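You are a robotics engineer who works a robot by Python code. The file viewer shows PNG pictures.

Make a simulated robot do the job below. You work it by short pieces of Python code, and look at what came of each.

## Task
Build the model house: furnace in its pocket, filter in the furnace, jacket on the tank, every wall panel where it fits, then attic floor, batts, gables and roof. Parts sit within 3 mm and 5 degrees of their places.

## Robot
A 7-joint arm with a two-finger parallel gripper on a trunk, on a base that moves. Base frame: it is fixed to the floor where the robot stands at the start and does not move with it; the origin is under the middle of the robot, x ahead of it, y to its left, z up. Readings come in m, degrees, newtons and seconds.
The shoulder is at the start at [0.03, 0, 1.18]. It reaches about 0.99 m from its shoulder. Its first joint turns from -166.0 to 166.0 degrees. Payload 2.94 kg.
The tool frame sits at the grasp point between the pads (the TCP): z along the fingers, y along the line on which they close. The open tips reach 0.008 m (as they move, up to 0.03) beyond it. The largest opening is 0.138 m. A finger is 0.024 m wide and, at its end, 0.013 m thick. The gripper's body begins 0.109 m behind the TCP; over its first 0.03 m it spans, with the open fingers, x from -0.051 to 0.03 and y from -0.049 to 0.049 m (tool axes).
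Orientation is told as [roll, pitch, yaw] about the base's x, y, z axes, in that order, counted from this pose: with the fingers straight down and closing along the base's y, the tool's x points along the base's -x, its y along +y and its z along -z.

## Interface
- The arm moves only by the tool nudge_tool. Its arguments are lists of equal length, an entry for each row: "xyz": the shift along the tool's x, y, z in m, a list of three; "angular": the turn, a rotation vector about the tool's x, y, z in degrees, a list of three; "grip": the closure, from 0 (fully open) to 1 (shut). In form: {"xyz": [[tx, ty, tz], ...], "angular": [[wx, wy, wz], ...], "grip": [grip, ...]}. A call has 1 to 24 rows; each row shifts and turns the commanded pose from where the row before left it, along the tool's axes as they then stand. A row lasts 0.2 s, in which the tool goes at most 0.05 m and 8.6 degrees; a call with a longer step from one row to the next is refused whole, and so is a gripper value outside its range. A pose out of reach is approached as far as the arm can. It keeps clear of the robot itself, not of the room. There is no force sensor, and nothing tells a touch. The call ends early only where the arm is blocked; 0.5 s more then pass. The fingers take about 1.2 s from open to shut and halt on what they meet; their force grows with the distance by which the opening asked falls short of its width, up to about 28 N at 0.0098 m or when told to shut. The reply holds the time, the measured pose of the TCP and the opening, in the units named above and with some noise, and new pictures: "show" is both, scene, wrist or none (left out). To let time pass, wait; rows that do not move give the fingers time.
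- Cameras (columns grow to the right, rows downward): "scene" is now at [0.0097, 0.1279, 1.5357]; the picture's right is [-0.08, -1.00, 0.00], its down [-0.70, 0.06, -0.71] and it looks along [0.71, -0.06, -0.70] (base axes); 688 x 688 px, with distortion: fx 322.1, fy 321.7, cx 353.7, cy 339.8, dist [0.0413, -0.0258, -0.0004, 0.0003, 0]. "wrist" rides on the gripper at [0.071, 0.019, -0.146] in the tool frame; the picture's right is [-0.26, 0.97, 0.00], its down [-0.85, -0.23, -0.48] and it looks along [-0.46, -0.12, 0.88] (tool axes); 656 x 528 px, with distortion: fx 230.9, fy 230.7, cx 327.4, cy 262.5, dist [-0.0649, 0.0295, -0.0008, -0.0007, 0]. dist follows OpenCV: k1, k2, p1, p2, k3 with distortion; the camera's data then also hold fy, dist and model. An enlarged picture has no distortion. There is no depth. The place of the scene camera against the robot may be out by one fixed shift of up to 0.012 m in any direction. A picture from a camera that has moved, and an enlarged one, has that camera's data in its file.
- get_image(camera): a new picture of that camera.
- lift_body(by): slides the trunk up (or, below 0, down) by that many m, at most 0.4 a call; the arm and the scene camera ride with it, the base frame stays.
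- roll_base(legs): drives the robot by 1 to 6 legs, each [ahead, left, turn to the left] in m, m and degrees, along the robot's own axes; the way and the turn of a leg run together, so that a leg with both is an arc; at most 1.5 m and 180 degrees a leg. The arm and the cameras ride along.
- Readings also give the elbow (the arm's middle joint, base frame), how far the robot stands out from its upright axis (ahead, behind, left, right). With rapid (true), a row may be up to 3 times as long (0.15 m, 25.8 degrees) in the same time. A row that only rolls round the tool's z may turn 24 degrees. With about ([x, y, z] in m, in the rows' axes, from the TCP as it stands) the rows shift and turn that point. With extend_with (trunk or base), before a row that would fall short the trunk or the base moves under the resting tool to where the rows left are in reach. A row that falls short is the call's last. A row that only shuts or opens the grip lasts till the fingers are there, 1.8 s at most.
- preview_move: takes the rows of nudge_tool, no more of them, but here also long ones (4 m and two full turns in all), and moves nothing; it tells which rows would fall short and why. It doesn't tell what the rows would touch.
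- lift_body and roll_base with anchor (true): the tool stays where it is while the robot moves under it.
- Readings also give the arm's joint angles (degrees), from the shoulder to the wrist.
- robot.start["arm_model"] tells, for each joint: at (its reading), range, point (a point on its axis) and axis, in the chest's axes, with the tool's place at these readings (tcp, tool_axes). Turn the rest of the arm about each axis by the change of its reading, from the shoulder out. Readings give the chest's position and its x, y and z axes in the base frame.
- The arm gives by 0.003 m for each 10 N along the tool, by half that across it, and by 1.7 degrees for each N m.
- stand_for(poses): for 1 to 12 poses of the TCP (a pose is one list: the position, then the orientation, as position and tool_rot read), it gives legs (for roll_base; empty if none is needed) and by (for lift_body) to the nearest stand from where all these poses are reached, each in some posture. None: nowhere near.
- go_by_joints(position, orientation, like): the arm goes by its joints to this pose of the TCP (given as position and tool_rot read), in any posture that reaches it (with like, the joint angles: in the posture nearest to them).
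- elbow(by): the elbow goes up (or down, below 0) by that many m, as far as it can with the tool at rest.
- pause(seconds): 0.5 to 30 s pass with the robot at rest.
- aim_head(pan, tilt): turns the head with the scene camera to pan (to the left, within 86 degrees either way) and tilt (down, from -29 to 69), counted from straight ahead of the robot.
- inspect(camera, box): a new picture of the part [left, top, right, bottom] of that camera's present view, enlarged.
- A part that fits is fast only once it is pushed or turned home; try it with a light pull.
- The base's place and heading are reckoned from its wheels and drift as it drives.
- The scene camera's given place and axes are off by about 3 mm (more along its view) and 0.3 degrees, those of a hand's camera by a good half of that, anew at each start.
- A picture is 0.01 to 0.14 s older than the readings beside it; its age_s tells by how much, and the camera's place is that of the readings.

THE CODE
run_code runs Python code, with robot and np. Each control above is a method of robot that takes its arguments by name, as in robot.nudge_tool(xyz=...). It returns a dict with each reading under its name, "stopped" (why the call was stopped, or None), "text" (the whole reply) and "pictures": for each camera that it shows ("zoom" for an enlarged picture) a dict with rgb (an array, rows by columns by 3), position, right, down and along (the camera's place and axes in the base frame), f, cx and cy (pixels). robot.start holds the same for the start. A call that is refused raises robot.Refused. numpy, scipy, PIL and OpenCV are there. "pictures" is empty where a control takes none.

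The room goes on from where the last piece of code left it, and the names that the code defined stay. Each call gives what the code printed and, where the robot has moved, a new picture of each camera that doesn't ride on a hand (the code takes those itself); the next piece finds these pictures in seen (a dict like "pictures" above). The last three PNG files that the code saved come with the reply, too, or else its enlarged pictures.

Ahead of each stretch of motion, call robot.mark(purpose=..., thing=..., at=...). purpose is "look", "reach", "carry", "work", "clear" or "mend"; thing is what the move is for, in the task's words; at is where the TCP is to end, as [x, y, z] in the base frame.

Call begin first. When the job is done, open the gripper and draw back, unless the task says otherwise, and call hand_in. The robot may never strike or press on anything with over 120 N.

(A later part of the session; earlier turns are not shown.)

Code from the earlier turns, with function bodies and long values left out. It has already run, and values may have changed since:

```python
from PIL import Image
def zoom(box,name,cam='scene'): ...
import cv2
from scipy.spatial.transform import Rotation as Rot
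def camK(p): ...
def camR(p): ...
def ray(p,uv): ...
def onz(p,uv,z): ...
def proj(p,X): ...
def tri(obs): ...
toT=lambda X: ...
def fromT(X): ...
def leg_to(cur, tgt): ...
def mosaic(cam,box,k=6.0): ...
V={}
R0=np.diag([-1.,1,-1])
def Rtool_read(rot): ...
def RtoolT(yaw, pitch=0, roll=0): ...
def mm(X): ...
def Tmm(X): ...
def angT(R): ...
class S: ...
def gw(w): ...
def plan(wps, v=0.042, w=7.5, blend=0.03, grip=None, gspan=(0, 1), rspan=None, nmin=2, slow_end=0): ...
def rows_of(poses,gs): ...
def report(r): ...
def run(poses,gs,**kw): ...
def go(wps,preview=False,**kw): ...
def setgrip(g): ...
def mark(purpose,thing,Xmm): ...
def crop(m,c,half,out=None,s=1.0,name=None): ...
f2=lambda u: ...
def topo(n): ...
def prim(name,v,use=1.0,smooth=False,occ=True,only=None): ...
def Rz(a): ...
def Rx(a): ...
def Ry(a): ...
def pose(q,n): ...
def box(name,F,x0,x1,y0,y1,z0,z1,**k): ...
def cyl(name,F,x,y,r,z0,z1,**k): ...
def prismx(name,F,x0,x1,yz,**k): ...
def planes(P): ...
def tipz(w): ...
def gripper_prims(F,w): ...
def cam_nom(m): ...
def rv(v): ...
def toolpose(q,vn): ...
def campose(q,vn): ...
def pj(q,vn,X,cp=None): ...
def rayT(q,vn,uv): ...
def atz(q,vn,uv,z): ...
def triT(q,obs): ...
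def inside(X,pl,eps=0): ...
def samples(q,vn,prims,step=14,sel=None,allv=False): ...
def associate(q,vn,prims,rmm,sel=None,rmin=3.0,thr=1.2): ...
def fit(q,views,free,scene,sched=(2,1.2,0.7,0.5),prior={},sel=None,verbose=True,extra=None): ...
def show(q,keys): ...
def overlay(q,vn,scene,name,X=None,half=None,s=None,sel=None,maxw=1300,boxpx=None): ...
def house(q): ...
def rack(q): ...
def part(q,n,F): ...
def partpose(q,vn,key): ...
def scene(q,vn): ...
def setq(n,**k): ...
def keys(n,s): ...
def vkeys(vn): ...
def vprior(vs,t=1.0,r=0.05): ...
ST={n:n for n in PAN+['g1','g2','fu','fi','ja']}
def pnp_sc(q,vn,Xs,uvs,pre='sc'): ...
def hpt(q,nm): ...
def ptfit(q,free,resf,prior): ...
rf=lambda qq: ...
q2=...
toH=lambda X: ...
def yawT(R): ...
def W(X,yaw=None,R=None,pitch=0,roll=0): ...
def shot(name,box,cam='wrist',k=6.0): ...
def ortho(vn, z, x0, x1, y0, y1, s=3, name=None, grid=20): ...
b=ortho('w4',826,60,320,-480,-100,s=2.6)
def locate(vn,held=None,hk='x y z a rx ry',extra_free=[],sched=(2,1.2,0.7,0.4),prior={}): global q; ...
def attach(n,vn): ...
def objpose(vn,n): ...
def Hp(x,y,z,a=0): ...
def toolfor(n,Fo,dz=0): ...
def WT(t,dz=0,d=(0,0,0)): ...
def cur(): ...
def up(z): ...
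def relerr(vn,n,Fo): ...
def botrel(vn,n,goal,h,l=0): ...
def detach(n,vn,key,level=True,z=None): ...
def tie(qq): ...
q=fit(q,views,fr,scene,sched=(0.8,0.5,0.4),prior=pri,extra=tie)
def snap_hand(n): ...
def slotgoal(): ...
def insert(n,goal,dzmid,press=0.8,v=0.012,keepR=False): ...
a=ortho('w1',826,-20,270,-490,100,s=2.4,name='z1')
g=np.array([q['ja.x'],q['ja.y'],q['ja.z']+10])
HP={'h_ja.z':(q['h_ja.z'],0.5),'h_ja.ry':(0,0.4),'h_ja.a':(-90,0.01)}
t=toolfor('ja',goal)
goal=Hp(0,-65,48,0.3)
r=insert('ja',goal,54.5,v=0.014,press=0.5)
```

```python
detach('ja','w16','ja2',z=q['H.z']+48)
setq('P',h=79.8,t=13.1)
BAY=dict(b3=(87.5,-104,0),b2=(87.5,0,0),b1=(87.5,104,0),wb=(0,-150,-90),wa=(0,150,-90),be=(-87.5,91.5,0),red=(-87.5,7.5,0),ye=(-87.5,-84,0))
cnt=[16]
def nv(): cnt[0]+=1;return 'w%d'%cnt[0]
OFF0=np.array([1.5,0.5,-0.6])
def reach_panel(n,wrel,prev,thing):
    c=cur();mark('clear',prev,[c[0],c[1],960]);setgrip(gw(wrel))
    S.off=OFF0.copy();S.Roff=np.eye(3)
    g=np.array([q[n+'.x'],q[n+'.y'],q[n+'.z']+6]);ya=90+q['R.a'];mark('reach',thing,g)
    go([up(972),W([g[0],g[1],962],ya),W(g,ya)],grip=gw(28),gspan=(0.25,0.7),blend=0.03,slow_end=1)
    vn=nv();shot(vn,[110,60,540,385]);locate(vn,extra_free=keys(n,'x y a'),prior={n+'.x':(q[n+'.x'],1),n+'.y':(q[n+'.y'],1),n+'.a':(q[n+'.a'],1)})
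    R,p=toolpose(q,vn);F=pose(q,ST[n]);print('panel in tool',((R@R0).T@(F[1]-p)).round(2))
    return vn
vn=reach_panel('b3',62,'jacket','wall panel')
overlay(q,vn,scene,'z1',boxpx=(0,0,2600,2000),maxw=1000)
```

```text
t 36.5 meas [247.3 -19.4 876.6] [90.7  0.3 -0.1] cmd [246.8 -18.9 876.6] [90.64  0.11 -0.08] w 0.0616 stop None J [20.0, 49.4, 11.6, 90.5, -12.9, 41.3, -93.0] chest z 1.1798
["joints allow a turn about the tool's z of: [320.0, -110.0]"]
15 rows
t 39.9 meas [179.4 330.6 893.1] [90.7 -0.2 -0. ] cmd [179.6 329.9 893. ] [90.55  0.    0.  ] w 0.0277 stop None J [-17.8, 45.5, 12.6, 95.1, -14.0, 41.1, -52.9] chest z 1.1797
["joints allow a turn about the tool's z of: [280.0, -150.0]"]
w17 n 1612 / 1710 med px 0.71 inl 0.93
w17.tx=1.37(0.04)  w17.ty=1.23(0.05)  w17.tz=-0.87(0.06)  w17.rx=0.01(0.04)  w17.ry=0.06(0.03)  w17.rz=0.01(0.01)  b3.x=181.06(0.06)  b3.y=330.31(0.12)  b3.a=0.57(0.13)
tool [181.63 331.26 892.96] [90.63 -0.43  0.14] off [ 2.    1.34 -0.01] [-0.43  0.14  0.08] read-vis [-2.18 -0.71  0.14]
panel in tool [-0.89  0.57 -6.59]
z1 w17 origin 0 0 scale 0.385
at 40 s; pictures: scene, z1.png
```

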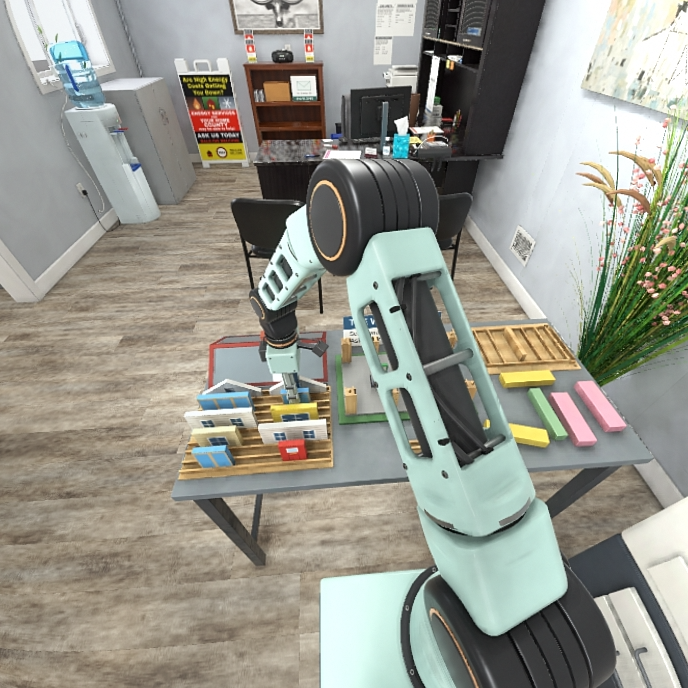

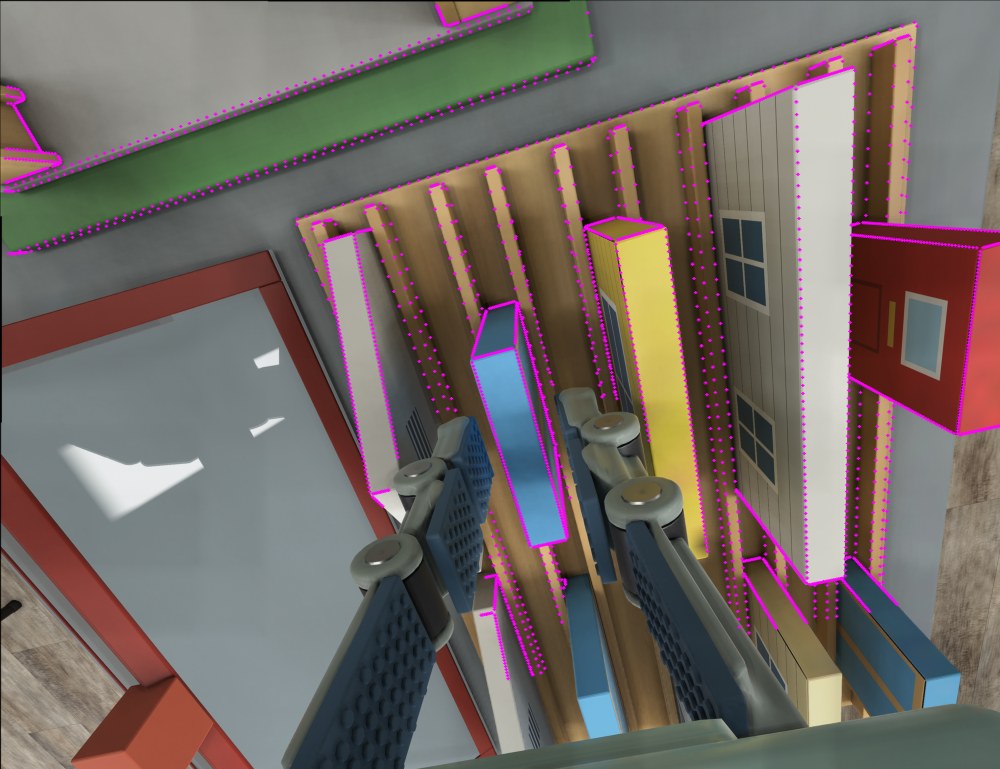

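```python
def pgoal(n): x,y,a=BAY[n];return Hp(x,y,q['P.h'],a)
def carry_panel(n,vn,hov=87):
    global HP,goal
    attach(n,vn);r=setgrip(1.0);assert 0.011<r['width']<0.015,r['width']
    HP=snap_hand(n);k='h_'+n;HP[k+'.z']=(q[k+'.z'],0.5);HP[k+'.x']=(q[k+'.x'],0.7);HP[k+'.rx']=(q[k+'.rx'],0.6)
    goal=pgoal(n);t=toolfor(n,goal);mark('carry','wall panel',t[0])
    c=cur();p0=up(1022);S.off=OFF0.copy();S.Roff=np.eye(3)
    go([p0,W([t[0][0],t[0][1],1028],R=t[1]),WT(t,hov)],blend=0.04,slow_end=1)
    vn=nv();shot(vn,[110,40,560,385]);locate(vn,k,prior=HP);botrel(vn,n,goal,q['P.h'],q[n+'.l'])
    return vn
def pview(vn,n,maxw=700):
    F=objpose(vn,n)[0];l=q[n+'.l']/2+25
    uv=pj(q,vn,np.array([[x,y,z] for x in(-25,25) for y in(-l,l) for z in(0,-85)])@F[0].T+F[1]);H_,W_=V[vn]['rgb'].shape[:2]
    a=np.maximum(uv.min(0),0);b=np.minimum(uv.max(0),[W_,H_]);overlay(q,vn,scene,'z1',boxpx=(a[0],a[1],b[0],b[1]),maxw=maxw)
vn=carry_panel('b3',vn);pview(vn,'b3',1000)
```

```text
in hand [-0.89  0.57 -6.59] -90.06 0.43 -0.14
t 40.6 meas [179.6 330.2 893.1] [90.7  0.2  0.1] cmd [179.6 329.9 893. ] [90.55  0.    0.  ] w 0.014 stop None J [-17.5, 45.4, 12.7, 95.3, -13.8, 40.7, -53.1] chest z 1.1797
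["joints allow a turn about the tool's z of: [280.0, -150.0]"]
17 rows
t 44.5 meas [336.4 -56.4 992.3] [90.7  -0.6   0.09] cmd [334.9 -55.6 992.6] [90.54 -0.43 -0.  ] w 0.014 stop None J [19.1, 52.9, 11.9, 61.1, -10.9, 66.8, -97.8] chest z 1.1797
["joints allow a turn about the tool's z of: [300.0, -90.0]"]
w18 n 1221 / 1242 med px 0.49 inl 0.95
w18.tx=0.58(0.13)  w18.ty=0.39(0.10)  w18.tz=-0.13(0.17)  w18.rx=0.07(0.03)  w18.ry=0.06(0.05)  w18.rz=0.02(0.02)  h_b3.x=-0.64(0.17)  h_b3.y=0.14(0.10)  h_b3.z=-6.52(0.40)  h_b3.a=-90.07(0.18)  h_b3.rx=0.11(0.18)  h_b3.ry=0.14(0.11)
tool [336.4  -55.62 992.09] [90.65 -0.67 -0.02] off [ 1.46 -0.04 -0.46] [-0.24 -0.01  0.11] read-vis [-0.04 -0.82  0.21]
b3 vs goal: origin [-0.28 -0.31 87.22] yaw,ry,rx [ 0.05  0.13 -0.57]
  bottom at y=-34: [-0.43 -1.1  87.56]
  bottom at y=34: [-0.49 -1.1  86.89]
z1 w18 origin 977 700 scale 0.986
at 44 s; pictures: scene, z1.png
```

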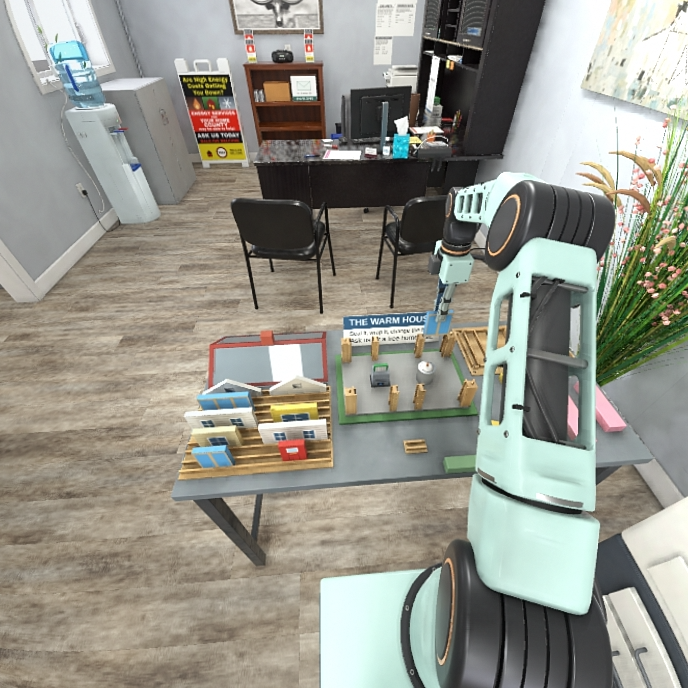

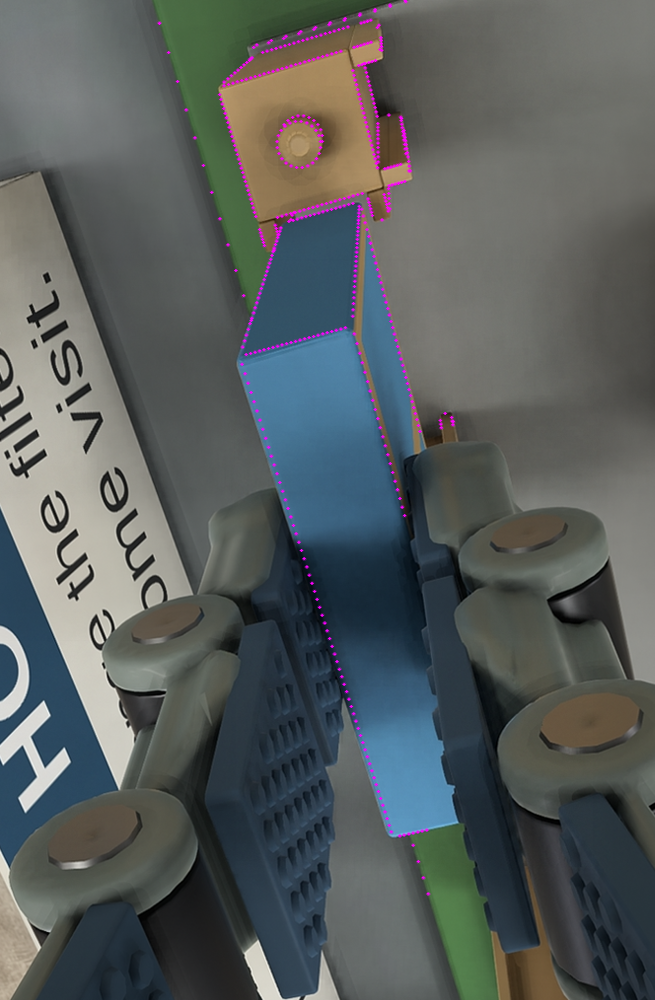

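```python
def insert2(n,goal,vn,h,entry,press=0.8,v=0.018,lead=3.0,deep=10.0):
    F=partpose(q,vn,ST[n]);Rt,pt=toolpose(q,vn)
    a=Rot.from_matrix(goal[0].T@F[0]).as_euler('ZYX',degrees=True)[0]
    Rc=Rz(-a) if abs(a)>0.15 else np.eye(3)
    b=F[0]@[0,0,-h]+F[1];bg=goal[0]@[0,0,-h]+goal[1]
    p1=bg+Rc@(pt-b);t1=(p1,Rc@Rt);t=toolfor(n,goal)
    poses=[WT(t1,entry+lead)]
    z=entry+lead
    for dz in(4,7):
        z-=dz
        if z>1.5: poses.append(WT(t1,z))
    sp,sR=S.p,S.R;S.p,S.R=poses[-1];p2,g2=plan([WT(t,-press)],v=v,slow_end=0.5,nmin=1 if z<8 else 2);S.p,S.R=sp,sR
    poses+=p2
    return run(poses,[S.g]*len(poses))
def seat_panel(n,vn):
    insert2(n,goal,vn,q['P.h'],80)
    vn=nv();shot(vn,[110,40,560,385]);k='h_'+n;HP[k+'.z']=(q[k+'.z'],2);locate(vn,k,prior=HP);botrel(vn,n,goal,q['P.h'],q[n+'.l'])
    return vn
vn=seat_panel('b3',vn);pview(vn,'b3',700)
```

```text
t 46.7 meas [337.3 -54.3 905.5] [90.7  0.  -0.1] cmd [335.2 -55.3 904.5] [90.49  0.14 -0.13] w 0.014 stop None J [19.2, 60.0, 11.4, 62.5, -11.6, 58.5, -97.5] chest z 1.1798
["joints allow a turn about the tool's z of: [300.0, -90.0]"]
w19 n 1201 / 1228 med px 0.65 inl 0.95
w19.tx=0.47(0.05)  w19.ty=0.41(0.05)  w19.tz=0.33(0.15)  w19.rx=-0.02(0.03)  w19.ry=0.06(0.05)  w19.rz=-0.06(0.02)  h_b3.x=-1.81(0.32)  h_b3.y=-0.37(0.20)  h_b3.z=-6.21(1.16)  h_b3.a=-89.98(0.18)  h_b3.rx=0.58(0.56)  h_b3.ry=0.04(0.24)
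tool [337.17 -55.31 905.17] [90.67 -0.08  0.  ] off [1.96 0.03 0.63] [-0.22  0.13  0.18] read-vis [0.1  1.04 0.33]
b3 vs goal: origin [ 1.   -1.11  0.6 ] yaw,ry,rx [0.16 0.04 0.5 ]
  bottom at y=-34: [ 1.03 -0.42  0.31]
  bottom at y=34: [ 0.85 -0.42  0.89]
z1 w19 origin 967 698 scale 0.69
at 47 s; pictures: scene, z1.png
```

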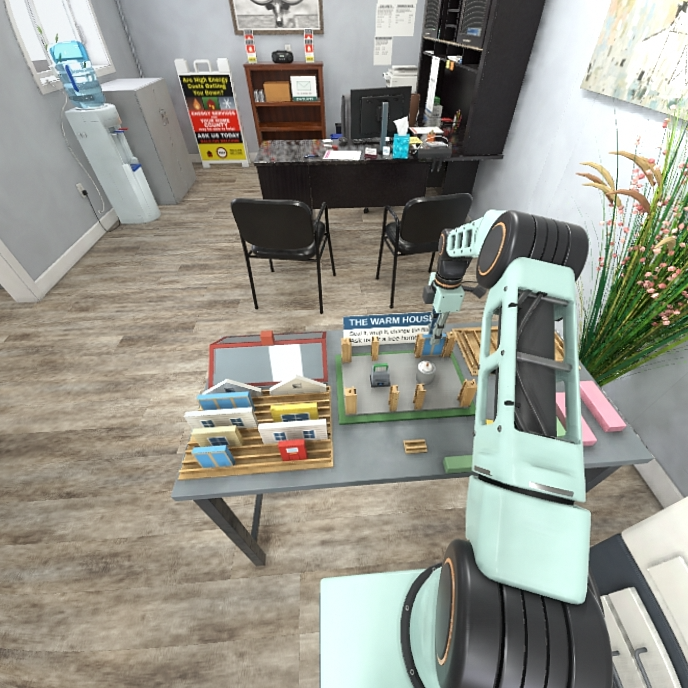

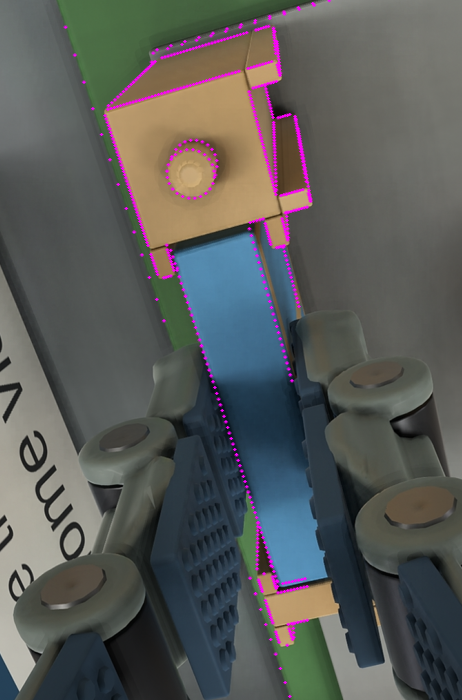

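```python
def placed(n):
    g=pgoal(n);setq('p_'+n,x=g[1][0],y=g[1][1],z=g[1][2],a=q['H.a']+BAY[n][2]);ST[n]='p_'+n
def intool(vn,n):
    R,p=toolpose(q,vn);F=pose(q,ST[n]);return (R@R0).T@(F[1]-p)
def found(n,vn):
    A=fit.A[vn];pr=scene(q,vn);i=[k for k,P in enumerate(pr) if P['name']==n][0];s=A['pi']==i
    d=np.abs(((A['obs']-A['uv'])*A['n']).sum(1))[s];print(n,'edge points',s.sum(),'median px',np.median(d).round(2),'contrast',np.median(A['g'][s]).round(1));return s.sum()>25 and np.median(d)<2.5 and np.median(A['g'][s])>3
placed('b3');OFF0=np.array([1.7,0.6,-0.4])
vn=reach_panel('b2',28,'wall panel','wall panel');assert found('b2',vn) and np.abs(intool(vn,'b2')[:2]).max()<2.5
vn=carry_panel('b2',vn);pview(vn,'b2',800)
```

```text
t 47.3 meas [336.5 -55.5 903.3] [90.7  0.1 -0.1] cmd [335.2 -55.3 904.5] [90.49  0.14 -0.13] w 0.0279 stop None J [19.3, 60.1, 11.5, 62.7, -11.6, 58.3, -97.6] chest z 1.1797
["joints allow a turn about the tool's z of: [300.0, -90.0]"]
20 rows
t 51.7 meas [178.5 500.6 891.9] [90.7  0.  -0.2] cmd [177.7 501.6 892.8] [90.55  0.    0.  ] w 0.0279 stop None J [-34.2, 58.1, 12.3, 68.9, -12.9, 54.2, -41.9] chest z 1.1799
["joints allow a turn about the tool's z of: [250.0, -150.0]"]
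w20 n 1475 / 1546 med px 0.88 inl 0.84
w20.tx=0.49(0.04)  w20.ty=-0.01(0.07)  w20.tz=-0.14(0.07)  w20.rx=-0.08(0.04)  w20.ry=0.07(0.03)  w20.rz=0.04(0.02)  b2.x=179.54(0.06)  b2.y=502.02(0.12)  b2.a=0.49(0.08)
tool [179.69 501.53 892.01] [90.68 -0.06 -0.02] off [ 1.96 -0.04 -0.77] [-0.06 -0.02  0.14] read-vis [-1.2  -0.98 -0.11]
panel in tool [ 0.5   0.14 -5.63]
b2 edge points 171 median px 0.52 contrast 18.0
in hand [ 0.5   0.14 -5.63] -90.19 0.06 0.02
t 52.5 meas [178.6 500.4 892. ] [90.7  0.1 -0.2] cmd [177.7 501.6 892.8] [90.55  0.    0.  ] w 0.0141 stop None J [-34.2, 58.1, 12.3, 69.0, -12.9, 54.1, -41.9] chest z 1.1799
["joints allow a turn about the tool's z of: [250.0, -150.0]"]
18 rows
t 56.5 meas [336.1  47.8 991. ] [90.7 -0.2 -0.1] cmd [333.8  46.9 991.4] [90.54 -0.06 -0.  ] w 0.0141 stop None J [9.8, 50.0, 10.5, 66.4, -9.2, 64.3, -89.3] chest z 1.1797
["joints allow a turn about the tool's z of: [290.0, -100.0]"]
w21 n 1848 / 1953 med px 0.57 inl 0.94
w21.tx=-0.55(0.08)  w21.ty=0.74(0.08)  w21.tz=-0.92(0.12)  w21.rx=-0.02(0.03)  w21.ry=0.06(0.03)  w21.rz=0.04(0.01)  h_b2.x=0.81(0.13)  h_b2.y=-0.36(0.10)  h_b2.z=-5.45(0.48)  h_b2.a=-90.11(0.10)  h_b2.rx=-0.06(0.16)  h_b2.ry=0.38(0.10)
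tool [335.89  46.78 991.46] [90.67 -0.29  0.01] off [ 2.11 -0.1   0.06] [-0.23  0.01  0.14] read-vis [ 0.19  0.99 -0.46]
b2 vs goal: origin [ 0.66 -0.41 87.65] yaw,ry,rx [ 0.03  0.39 -0.36]
  bottom at y=-60: [ 0.14 -0.91 88.02]
  bottom at y=60: [ 0.09 -0.91 87.28]
z1 w21 origin 870 454 scale 0.572
at 57 s; pictures: scene, z1.png
```

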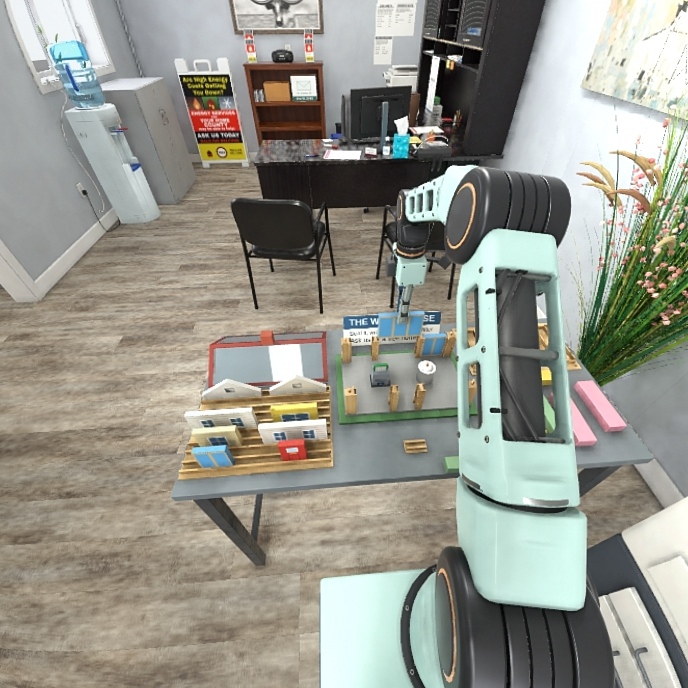

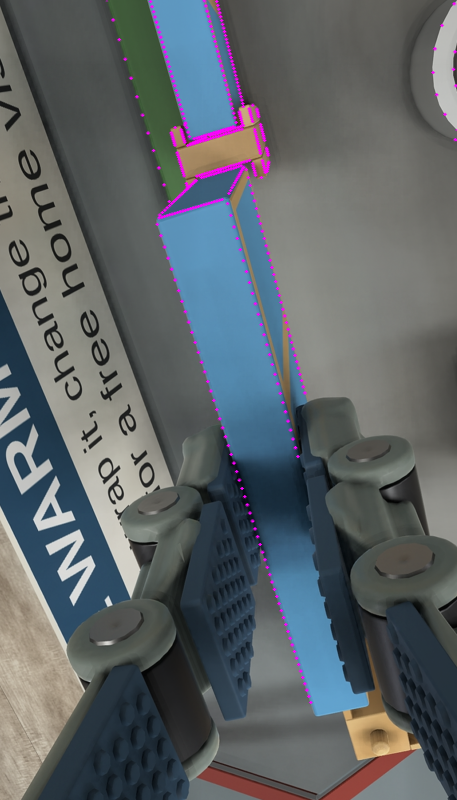

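```python
vn=seat_panel('b2',vn);pview(vn,'b2',600)
```

```text
t 58.7 meas [334.5  47.9 905.1] [90.6   0.21 -0.6 ] cmd [333.1  47.3 902.9] [90.51  0.3  -0.39] w 0.0141 stop None J [10.0, 56.5, 10.0, 69.5, -10.0, 54.4, -88.8] chest z 1.1798
["joints allow a turn about the tool's z of: [300.0, -100.0]"]
w22 n 1519 / 1553 med px 0.57 inl 0.93
w22.tx=1.37(0.04)  w22.ty=0.72(0.05)  w22.tz=-0.09(0.11)  w22.rx=0.04(0.03)  w22.ry=0.01(0.03)  w22.rz=-0.02(0.01)  h_b2.x=0.11(0.16)  h_b2.y=0.03(0.19)  h_b2.z=-3.17(1.18)  h_b2.a=-90.11(0.12)  h_b2.rx=0.04(0.55)  h_b2.ry=0.19(0.12)
tool [334.34  46.46 904.21] [90.6   0.08 -0.46] off [ 1.26 -0.8   1.27] [-0.21 -0.07  0.09] read-vis [0.13 1.46 0.89]
b2 vs goal: origin [-1.25 -1.39  2.67] yaw,ry,rx [-0.05 -0.27  0.12]
  bottom at y=-60: [-0.93 -1.22  2.55]
  bottom at y=60: [-0.82 -1.22  2.8 ]
z1 w22 origin 864 441 scale 0.423
at 59 s; pictures: scene, z1.png
```

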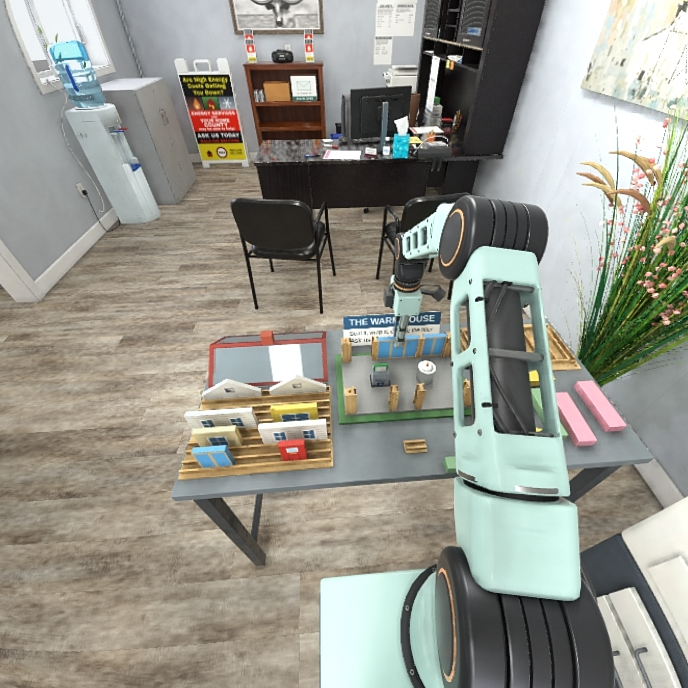

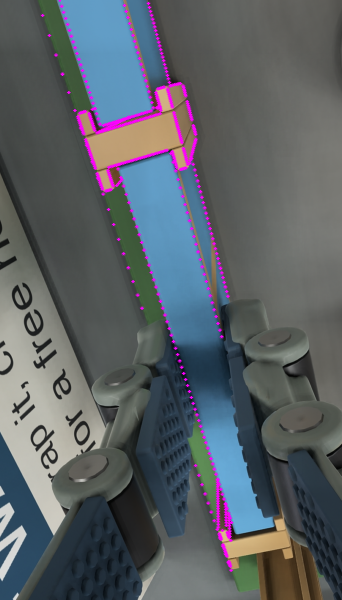

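```python
def cmp(v1,v2,bx,s=0.6):
    a=V[v1]['rgb'][bx[1]:bx[3],bx[0]:bx[2]];b=V[v2]['rgb'][bx[1]:bx[3],bx[0]:bx[2]]
    mix=np.stack([a.mean(2),b.mean(2),b.mean(2)],-1).astype(np.uint8)
    Image.fromarray(cv2.resize(np.hstack([a,b,mix]),None,fx=s,fy=s,interpolation=cv2.INTER_AREA)).save('z1.png')
print(V['w21']['cx'],V['w22']['cx'],V['w21']['cy'],V['w22']['cy'])
cmp('w21','w22',(1080,720,1620,1780),0.8)
```

```text
1351.0 1351.0 1383.0 1383.0
at 59 s; pictures: z1.png
```

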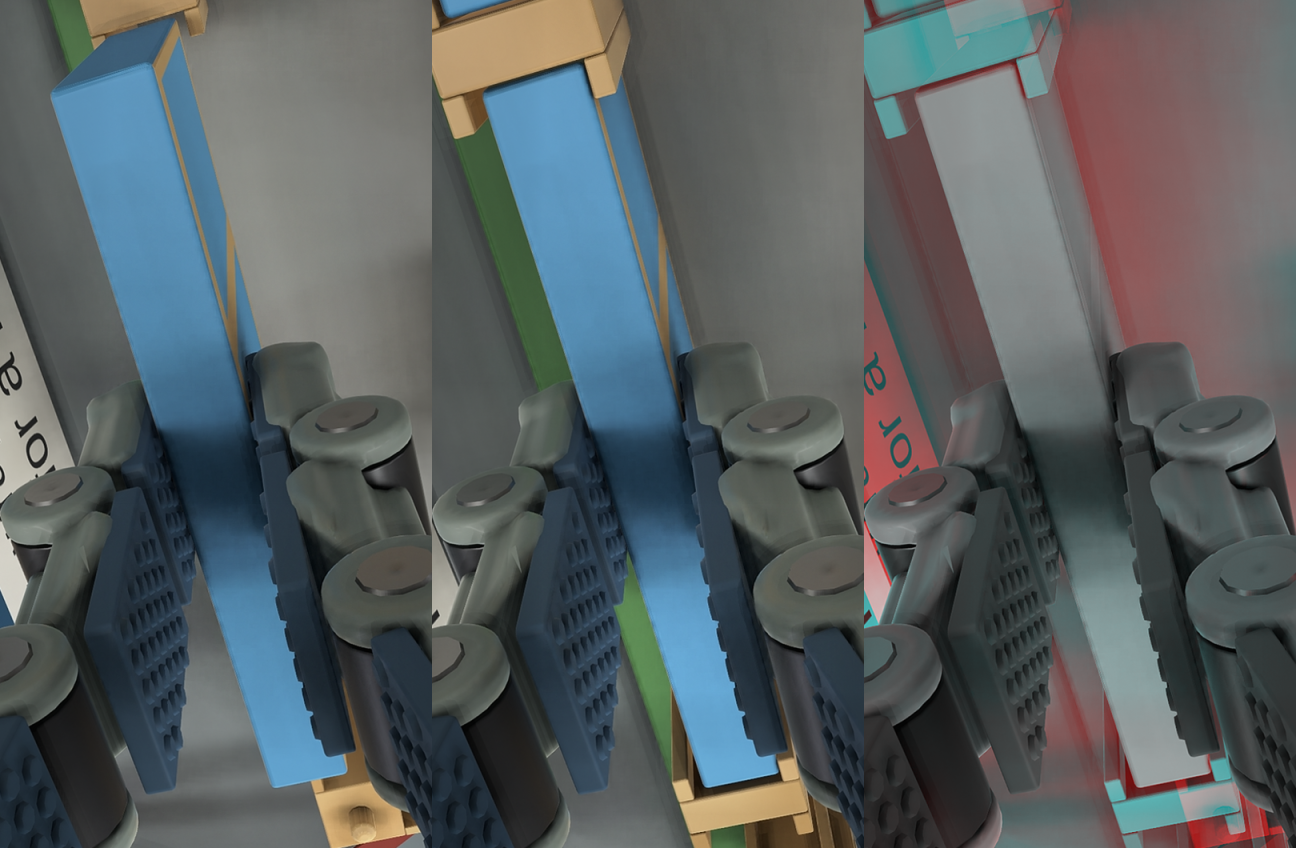

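```python
def seat_panel(n,vn0):
    insert2(n,goal,vn0,q['P.h'],80)
    vn=nv();shot(vn,[110,40,560,385]);k='h_'+n;locate(vn);botrel(vn,n,goal,q['P.h'],q[n+'.l']);found(n,vn)
    F=objpose(vn,n)[0];l=q[n+'.l']/2+12;uv=pj(q,vn,np.array([[x,y,0] for x in(-18,18) for y in(-l,l)])@F[0].T+F[1]);a=np.maximum(uv.min(0),0).astype(int);b=uv.max(0).astype(int)
    cmp(vn0,vn,(a[0],a[1],b[0],b[1]),min(0.6,520/(b[1]-a[1])))
    return vn
placed('b2')
vn=reach_panel('b1',28,'wall panel','wall panel');assert found('b1',vn) and np.abs(intool(vn,'b1')[:2]).max()<2.5
vn=carry_panel('b1',vn);pview(vn,'b1',800)
```

```text
t 59.3 meas [334.3  47.  902.2] [90.6   0.11 -0.6 ] cmd [333.1  47.3 902.9] [90.51  0.3  -0.39] w 0.0282 stop None J [10.0, 56.7, 10.0, 69.5, -10.1, 54.2, -88.8] chest z 1.1796
["joints allow a turn about the tool's z of: [300.0, -100.0]"]
19 rows
t 63.6 meas [ 41.4 500.4 891.3] [90.5  0.1  0. ] cmd [ 40.2 500.4 892.8] [90.55  0.    0.  ] w 0.0282 stop None J [-42.4, 45.5, 11.6, 95.2, -12.5, 40.6, -30.0] chest z 1.1798
["joints allow a turn about the tool's z of: [250.0, -170.0]"]
w23 n 1129 / 1237 med px 0.48 inl 0.93
w23.tx=1.48(0.06)  w23.ty=0.35(0.08)  w23.tz=0.57(0.11)  w23.rx=-0.00(0.04)  w23.ry=0.08(0.03)  w23.rz=0.10(0.03)  b1.x=41.90(0.08)  b1.y=500.84(0.15)  b1.a=0.29(0.14)
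tool [ 42.59 501.32 892.36] [90.53  0.02  0.2 ] off [ 2.41  0.9  -0.41] [ 0.02  0.2  -0.01] read-vis [-1.16 -0.88 -1.06]
panel in tool [-0.47  0.68 -5.99]
b1 edge points 147 median px 0.74 contrast 37.8
in hand [-0.47  0.68 -5.99] -90.25 -0.02 -0.2
t 64.3 meas [ 41.6 500.5 891.2] [90.5  0.1  0. ] cmd [ 40.2 500.4 892.8] [90.55  0.    0.  ] w 0.0142 stop None J [-42.4, 45.5, 11.6, 95.2, -12.5, 40.6, -30.0] chest z 1.1798
["joints allow a turn about the tool's z of: [250.0, -170.0]"]
18 rows
t 68.2 meas [332.4 150.2 991. ] [90.5  0.1  0. ] cmd [332.8 151.8 991.8] [90.54  0.02  0.  ] w 0.0142 stop None J [-0.5, 49.9, 8.8, 66.6, -7.4, 64.1, -80.7] chest z 1.1798
["joints allow a turn about the tool's z of: [280.0, -110.0]"]
w24 n 1989 / 2106 med px 0.59 inl 0.93
w24.tx=0.70(0.09)  w24.ty=0.28(0.10)  w24.tz=-1.22(0.14)  w24.rx=0.01(0.03)  w24.ry=0.07(0.03)  w24.rz=0.09(0.01)  h_b1.x=-0.28(0.19)  h_b1.y=-0.30(0.09)  h_b1.z=-5.95(0.40)  h_b1.a=-90.00(0.15)  h_b1.rx=-0.03(0.19)  h_b1.ry=0.62(0.13)
tool [333.17 151.59 990.78] [90.57 -0.04  0.2 ] off [ 0.38 -0.25 -0.98] [-0.06  0.2   0.03] read-vis [-0.79 -1.37  0.22]
b1 vs goal: origin [-1.15 -0.65 86.46] yaw,ry,rx [ 0.03  0.82 -0.07]
  bottom at y=-34: [-2.27 -0.75 86.51]
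  bottom at y=34: [-2.31 -0.75 86.43]
z1 w24 origin 972 701 scale 0.786
at 68 s; pictures: scene, z1.png
```

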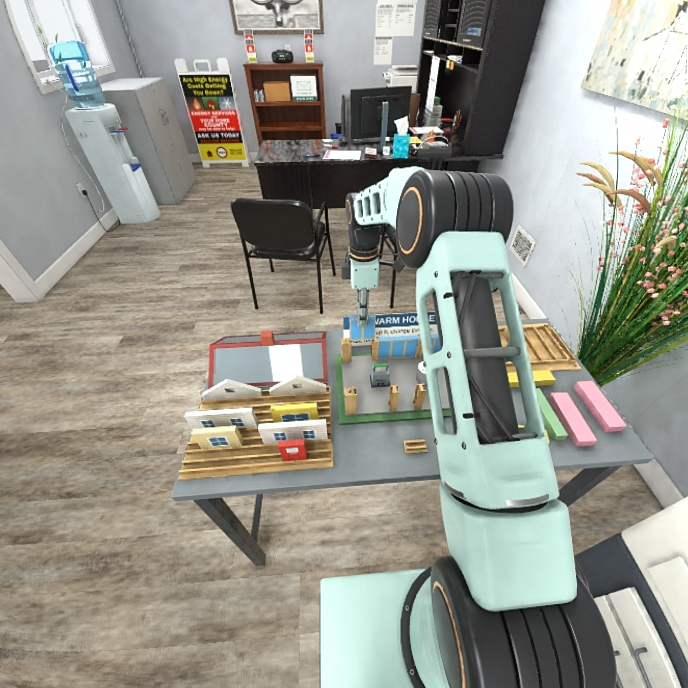

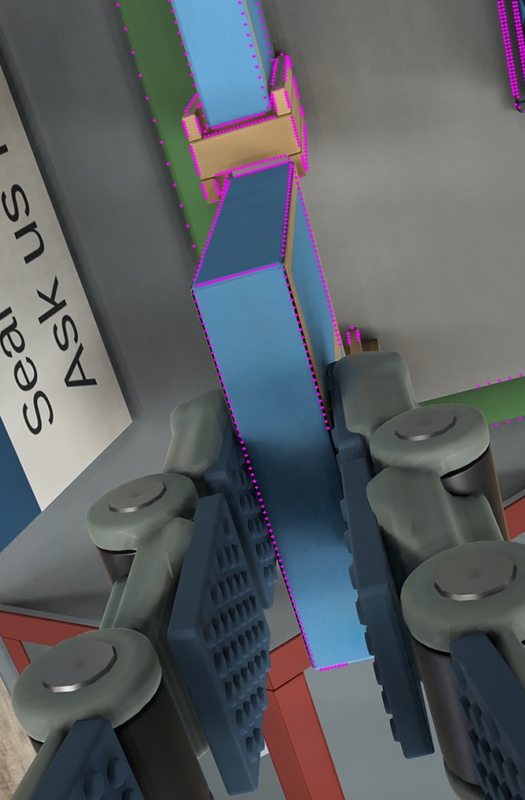

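```python
F=objpose(vn,'b1')[0];uv=pj(q,vn,F[0]@[0,-34,-35]+F[1])
a=overlay(q,vn,scene,None,boxpx=(uv[0]-110,uv[1]-130,uv[0]+130,uv[1]+150),s=3);b=overlay(q,vn,lambda q,v:scene(q,v)[:1],None,boxpx=(uv[0]-110,uv[1]-130,uv[0]+130,uv[1]+150),s=3)
Image.fromarray(np.hstack([a,b])).save('z1.png')
def edgeres(q,vn,n,rmm=1.0):
    pr=scene(q,vn);A=associate(q,vn,pr,rmm,sel=lambda s:s==n);d=((A['obs']-A['uv'])*A['n']).sum(1)*A['dist']/V[vn]['f']
    for k in np.unique(A['k']):
        s=A['k']==k;print('edge',k,'n',s.sum(),'sil',A['sil'][s][0],'mm',np.median(d[s]).round(2),'sd',d[s].std().round(2),'normal',A['n'][s][0].round(1))
q2=dict(q);q2['h_b1.ry']=0;q2['h_b1.y']=0;q2['P.t']=14;edgeres(q2,vn,'b1',1.5)
```

```text
Traceback (most recent call last):
  File "code43", line 2, in <module>
    a=overlay(q,vn,scene,None,boxpx=(uv[0]-110,uv[1]-130,uv[0]+130,uv[1]+150),s=3);b=overlay(q,vn,lambda q,v:scene(q,v)[:1],None,boxpx=(uv[0]-110,uv[1]-130,uv[0]+130,uv[1]+150),s=3)
cv2.error: OpenCV(4.12.0) /io/opencv/modules/imgproc/src/imgwarp.cpp:2729: error: (-215:Assertion failed) (M0.type() == CV_32F || M0.type() == CV_64F) && M0.rows == 2 && M0.cols == 3 in function 'warpAffine'
at 68 s; pictures: none, as the robot has not moved
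```

```python
bx=(uv[0]-110,uv[1]-130,uv[0]+130,uv[1]+150)
q2=dict(q);q2['h_b1.ry']=0;q2['h_b1.y']=-0.1;q2['P.t']=14
a=overlay(q2,vn,scene,None,boxpx=bx,s=3.);b=crop(V[vn],(uv[0]+10,uv[1]+10),(120,140),s=3.)
Image.fromarray(np.hstack([a[:830,:715],b[:830,:715]])).save('z1.png')
def edgeres(q,vn,n,rmm=1.0):
    pr=scene(q,vn);A=associate(q,vn,pr,rmm,sel=lambda s:s==n);d=((A['obs']-A['uv'])*A['n']).sum(1)*A['dist']/V[vn]['f']
    for k in np.unique(A['k']):
        s=A['k']==k;print('edge',k,'n',s.sum(),'sil',A['sil'][s][0],'mm',np.median(d[s]).round(2),'sd',d[s].std().round(2),'normal',A['n'][s][0].round(1))
edgeres(q2,vn,'b1',1.5)
```

```text
edge 0 n 6 sil 1.0 mm 0.02 sd 0.43 normal [-0.3 -1. ]
edge 3 n 16 sil 1.0 mm 0.38 sd 0.35 normal [ 1.  -0.3]
edge 4 n 9 sil 0.0 mm -0.07 sd 0.12 normal [-0.3 -1. ]
edge 5 n 36 sil 1.0 mm -0.21 sd 0.21 normal [-1.   0.3]
edge 6 n 3 sil 1.0 mm -0.06 sd 0.02 normal [0.2 1. ]
edge 7 n 12 sil 0.0 mm -0.37 sd 0.12 normal [ 1.  -0.3]
edge 8 n 9 sil 0.0 mm -0.29 sd 0.29 normal [-1. -0.]
edge 9 n 10 sil 1.0 mm -0.49 sd 0.21 normal [-1.  -0.3]
at 68 s; pictures: z1.png
```

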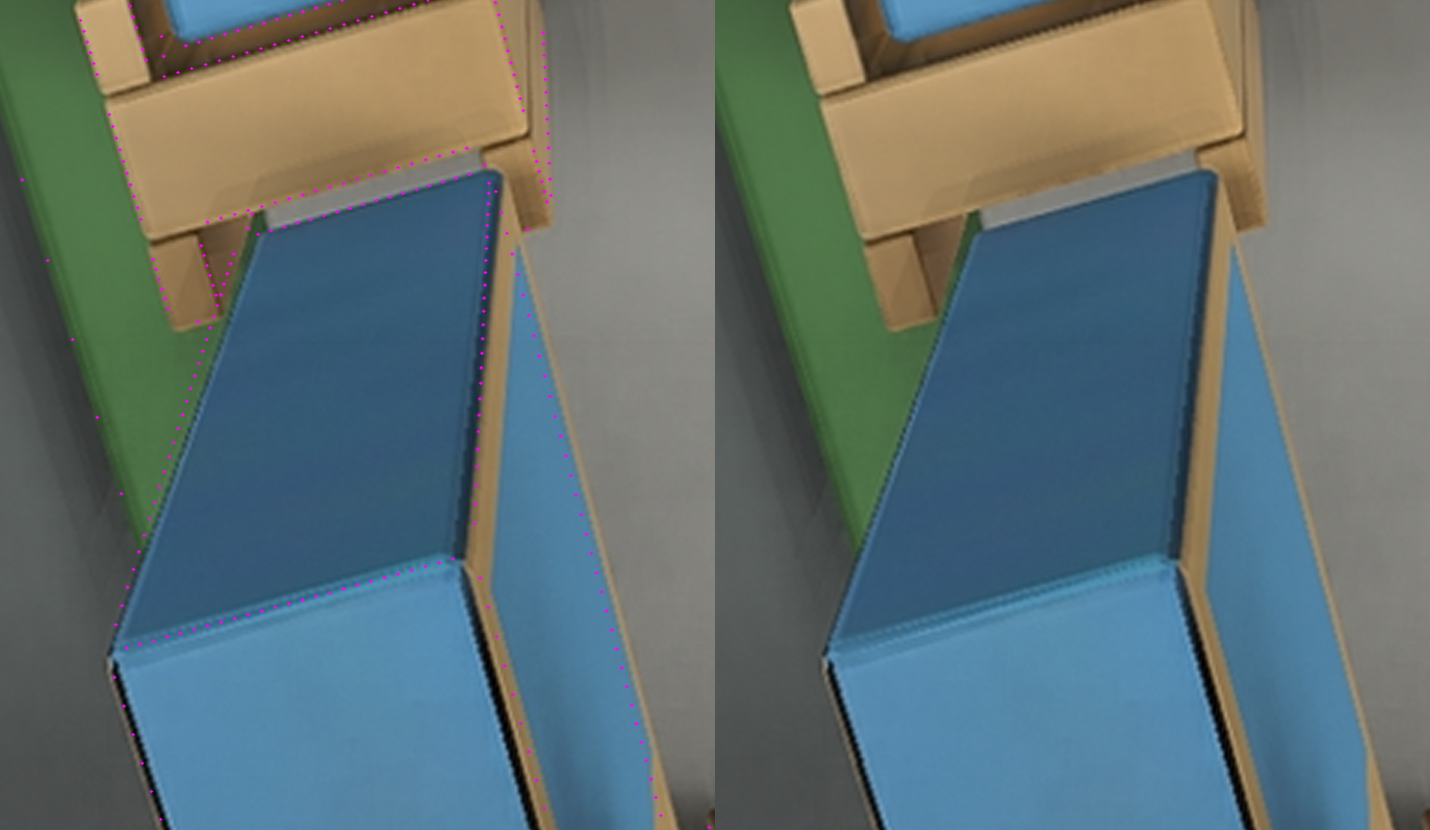

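```python
vn=seat_panel('b1',vn)
```

```text
t 70.5 meas [334.2 151.3 904.1] [90.7   0.11 -0.6 ] cmd [333.8 152.5 904.5] [90.5   0.1  -0.82] w 0.0142 stop None J [-0.8, 56.7, 8.2, 68.8, -8.5, 54.4, -79.9] chest z 1.1798
["joints allow a turn about the tool's z of: [290.0, -110.0]"]
w25 n 1675 / 1768 med px 0.76 inl 0.93
w25.tx=1.57(0.04)  w25.ty=0.06(0.06)  w25.tz=0.98(0.12)  w25.rx=-0.04(0.03)  w25.ry=0.07(0.03)  w25.rz=0.00(0.01)
tool [335.29 152.06 903.88] [90.59 -0.09 -0.45] off [ 1.44 -0.44 -0.62] [-0.19  0.37  0.09] read-vis [-1.09 -0.79  0.22]
b1 vs goal: origin [ 1.05 -0.21 -0.44] yaw,ry,rx [ 0.05  0.17 -0.13]
  bottom at y=-34: [ 0.84 -0.4  -0.36]
  bottom at y=34: [ 0.78 -0.4  -0.52]
b1 edge points 61 median px 0.39 contrast 51.1
at 71 s; pictures: scene, z1.png
```

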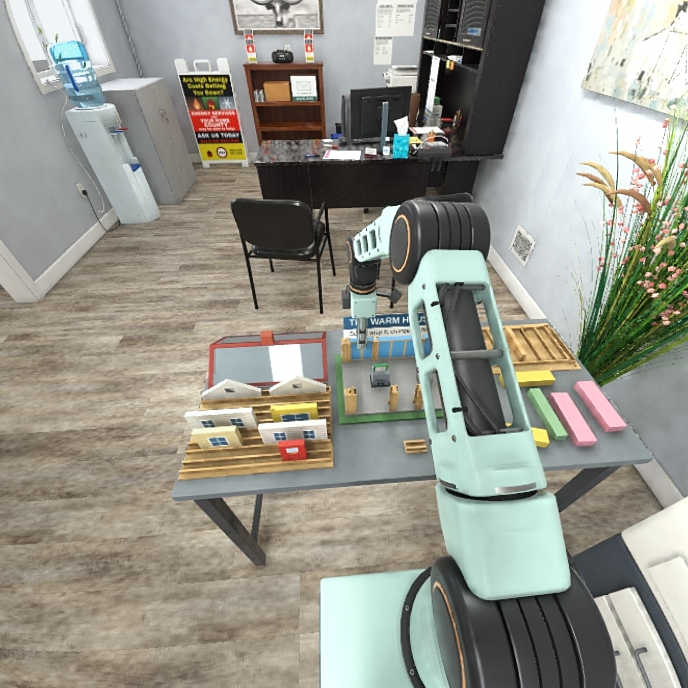

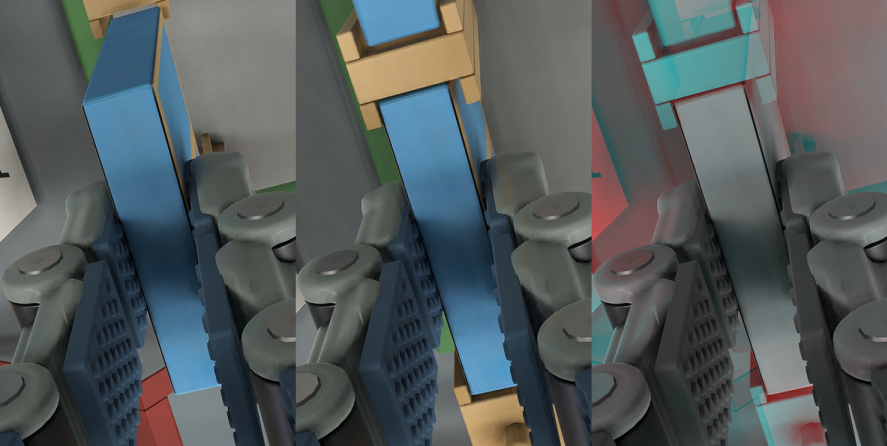

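```python
placed('b1');BAY['wb']=(0,150,-90);BAY['wa']=(0,-150,-90)
vn=reach_panel('wb',28,'wall panel','wall panel');assert found('wb',vn) and np.abs(intool(vn,'wb')[:2]).max()<2.5
vn=carry_panel('wb',vn);pview(vn,'wb',1100)
```

```text
t 71.1 meas [334.3 151.3 904.2] [90.7   0.21 -0.6 ] cmd [333.8 152.5 904.5] [90.5   0.1  -0.82] w 0.0278 stop None J [-0.8, 56.7, 8.3, 68.9, -8.5, 54.4, -79.9] chest z 1.1798
["joints allow a turn about the tool's z of: [290.0, -110.0]"]
16 rows
t 74.7 meas [133.3 500.4 891.8] [90.4  0.2  0.1] cmd [132.1 501.3 892.8] [90.55  0.    0.  ] w 0.0278 stop None J [-38.0, 52.8, 9.1, 79.2, -9.4, 48.7, -40.3] chest z 1.1795
["joints allow a turn about the tool's z of: [250.0, -160.0]"]
w26 n 1327 / 1401 med px 0.76 inl 0.88
w26.tx=1.38(0.05)  w26.ty=1.49(0.07)  w26.tz=0.19(0.08)  w26.rx=0.03(0.05)  w26.ry=0.02(0.04)  w26.rz=-0.01(0.02)  wb.x=133.75(0.07)  wb.y=501.79(0.14)  wb.a=0.65(0.07)
tool [134.75 501.05 892.25] [90.51 -0.04  0.21] off [ 2.66 -0.29 -0.53] [-0.04  0.21 -0.03] read-vis [-1.41 -0.63 -0.45]
panel in tool [ 0.75  0.98 -5.88]
wb edge points 169 median px 0.76 contrast 66.9
in hand [ 0.75  0.98 -5.88] -89.87 0.03 -0.21
t 75.5 meas [133.1 500.3 892.6] [90.4  0.2  0.1] cmd [132.1 501.3 892.8] [90.55  0.    0.  ] w 0.0142 stop None J [-38.1, 52.7, 9.1, 79.4, -9.4, 48.5, -40.2] chest z 1.1795
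["joints allow a turn about the tool's z of: [250.0, -160.0]"]
19 rows
t 79.8 meas [244.6 196.4 992.7] [0.3 0.2 0.2] cmd [244.2 196.6 991.6] [ 0.54 -0.    0.03] w 0.0142 stop None J [-19.5, 37.7, -12.1, 89.7, 9.3, 53.7, 4.3] chest z 1.1797
["joints allow a turn about the tool's z of: [200.0, -220.0]"]
w27 n 2567 / 2666 med px 0.65 inl 0.89
w27.tx=-0.67(0.07)  w27.ty=1.26(0.08)  w27.tz=0.43(0.08)  w27.rx=0.00(0.02)  w27.ry=0.03(0.03)  w27.rz=0.12(0.01)  h_wb.x=0.86(0.12)  h_wb.y=-0.02(0.09)  h_wb.z=-6.00(0.46)  h_wb.a=-89.95(0.08)  h_wb.rx=0.17(0.29)  h_wb.ry=0.04(0.08)
tool [244.92 197.44 991.28] [0.38 0.07 0.21] off [ 0.71  0.8  -0.36] [ 0.07  0.18 -0.16] read-vis [-0.32 -1.01  1.42]
wb vs goal: origin [-0.29 -0.91 86.91] yaw,ry,rx [-0.1   0.11 -0.04]
  bottom at y=-75: [-0.58 -0.96 86.97]
  bottom at y=75: [-0.31 -0.97 86.85]
z1 w27 origin 802 246 scale 0.657
at 80 s; pictures: scene, z1.png
```

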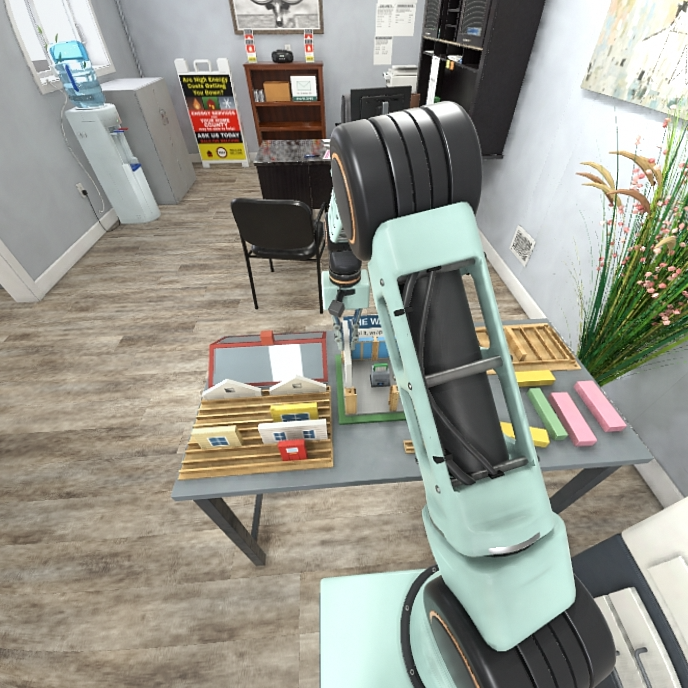

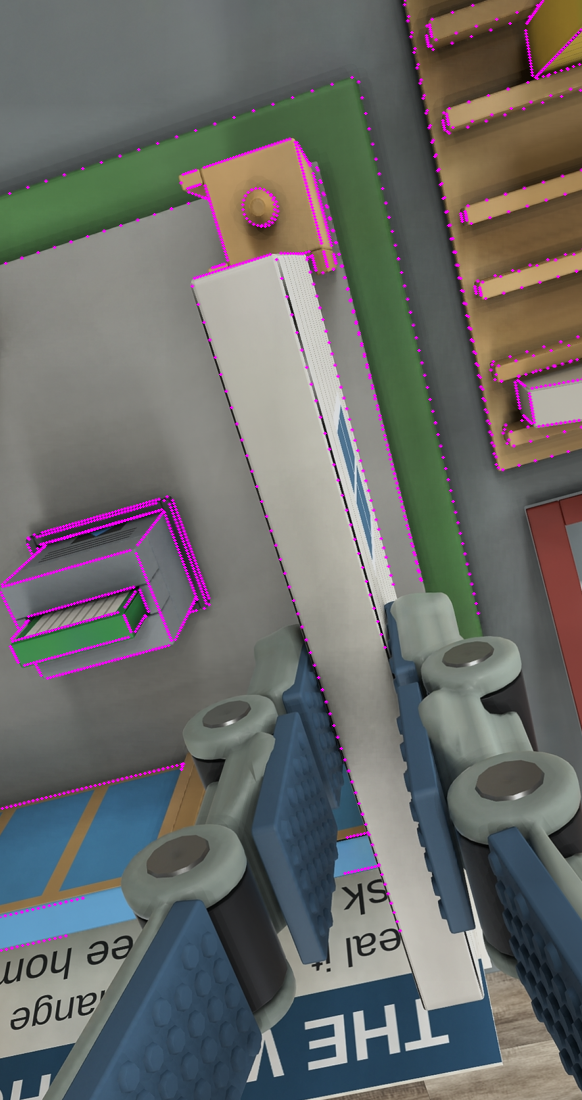

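```python
vn=seat_panel('wb',vn)
```

```text
t 82.3 meas [246.5 195.6 905.8] [0.3 0.  0. ] cmd [245.1 196.4 903.9] [ 0.64 -0.11 -0.01] w 0.0142 stop None J [-18.2, 46.0, -10.3, 91.1, 10.7, 43.8, 3.3] chest z 1.1797
["joints allow a turn about the tool's z of: [200.0, -220.0]"]
w28 n 2079 / 2189 med px 0.67 inl 0.92
w28.tx=-0.16(0.04)  w28.ty=1.18(0.04)  w28.tz=-1.08(0.06)  w28.rx=-0.08(0.02)  w28.ry=0.03(0.03)  w28.rz=0.08(0.01)
tool [246.28 197.1  904.32] [ 0.36 -0.01  0.1 ] off [1.16 0.74 0.39] [ 0.1   0.11 -0.28] read-vis [ 0.19 -1.5   1.48]
wb vs goal: origin [ 0.06  0.46 -0.05] yaw,ry,rx [-0.12  0.03  0.07]
  bottom at y=-75: [-0.14  0.56 -0.15]
  bottom at y=75: [0.18 0.56 0.04]
wb edge points 112 median px 0.33 contrast 61.9
at 82 s; pictures: scene, z1.png
```

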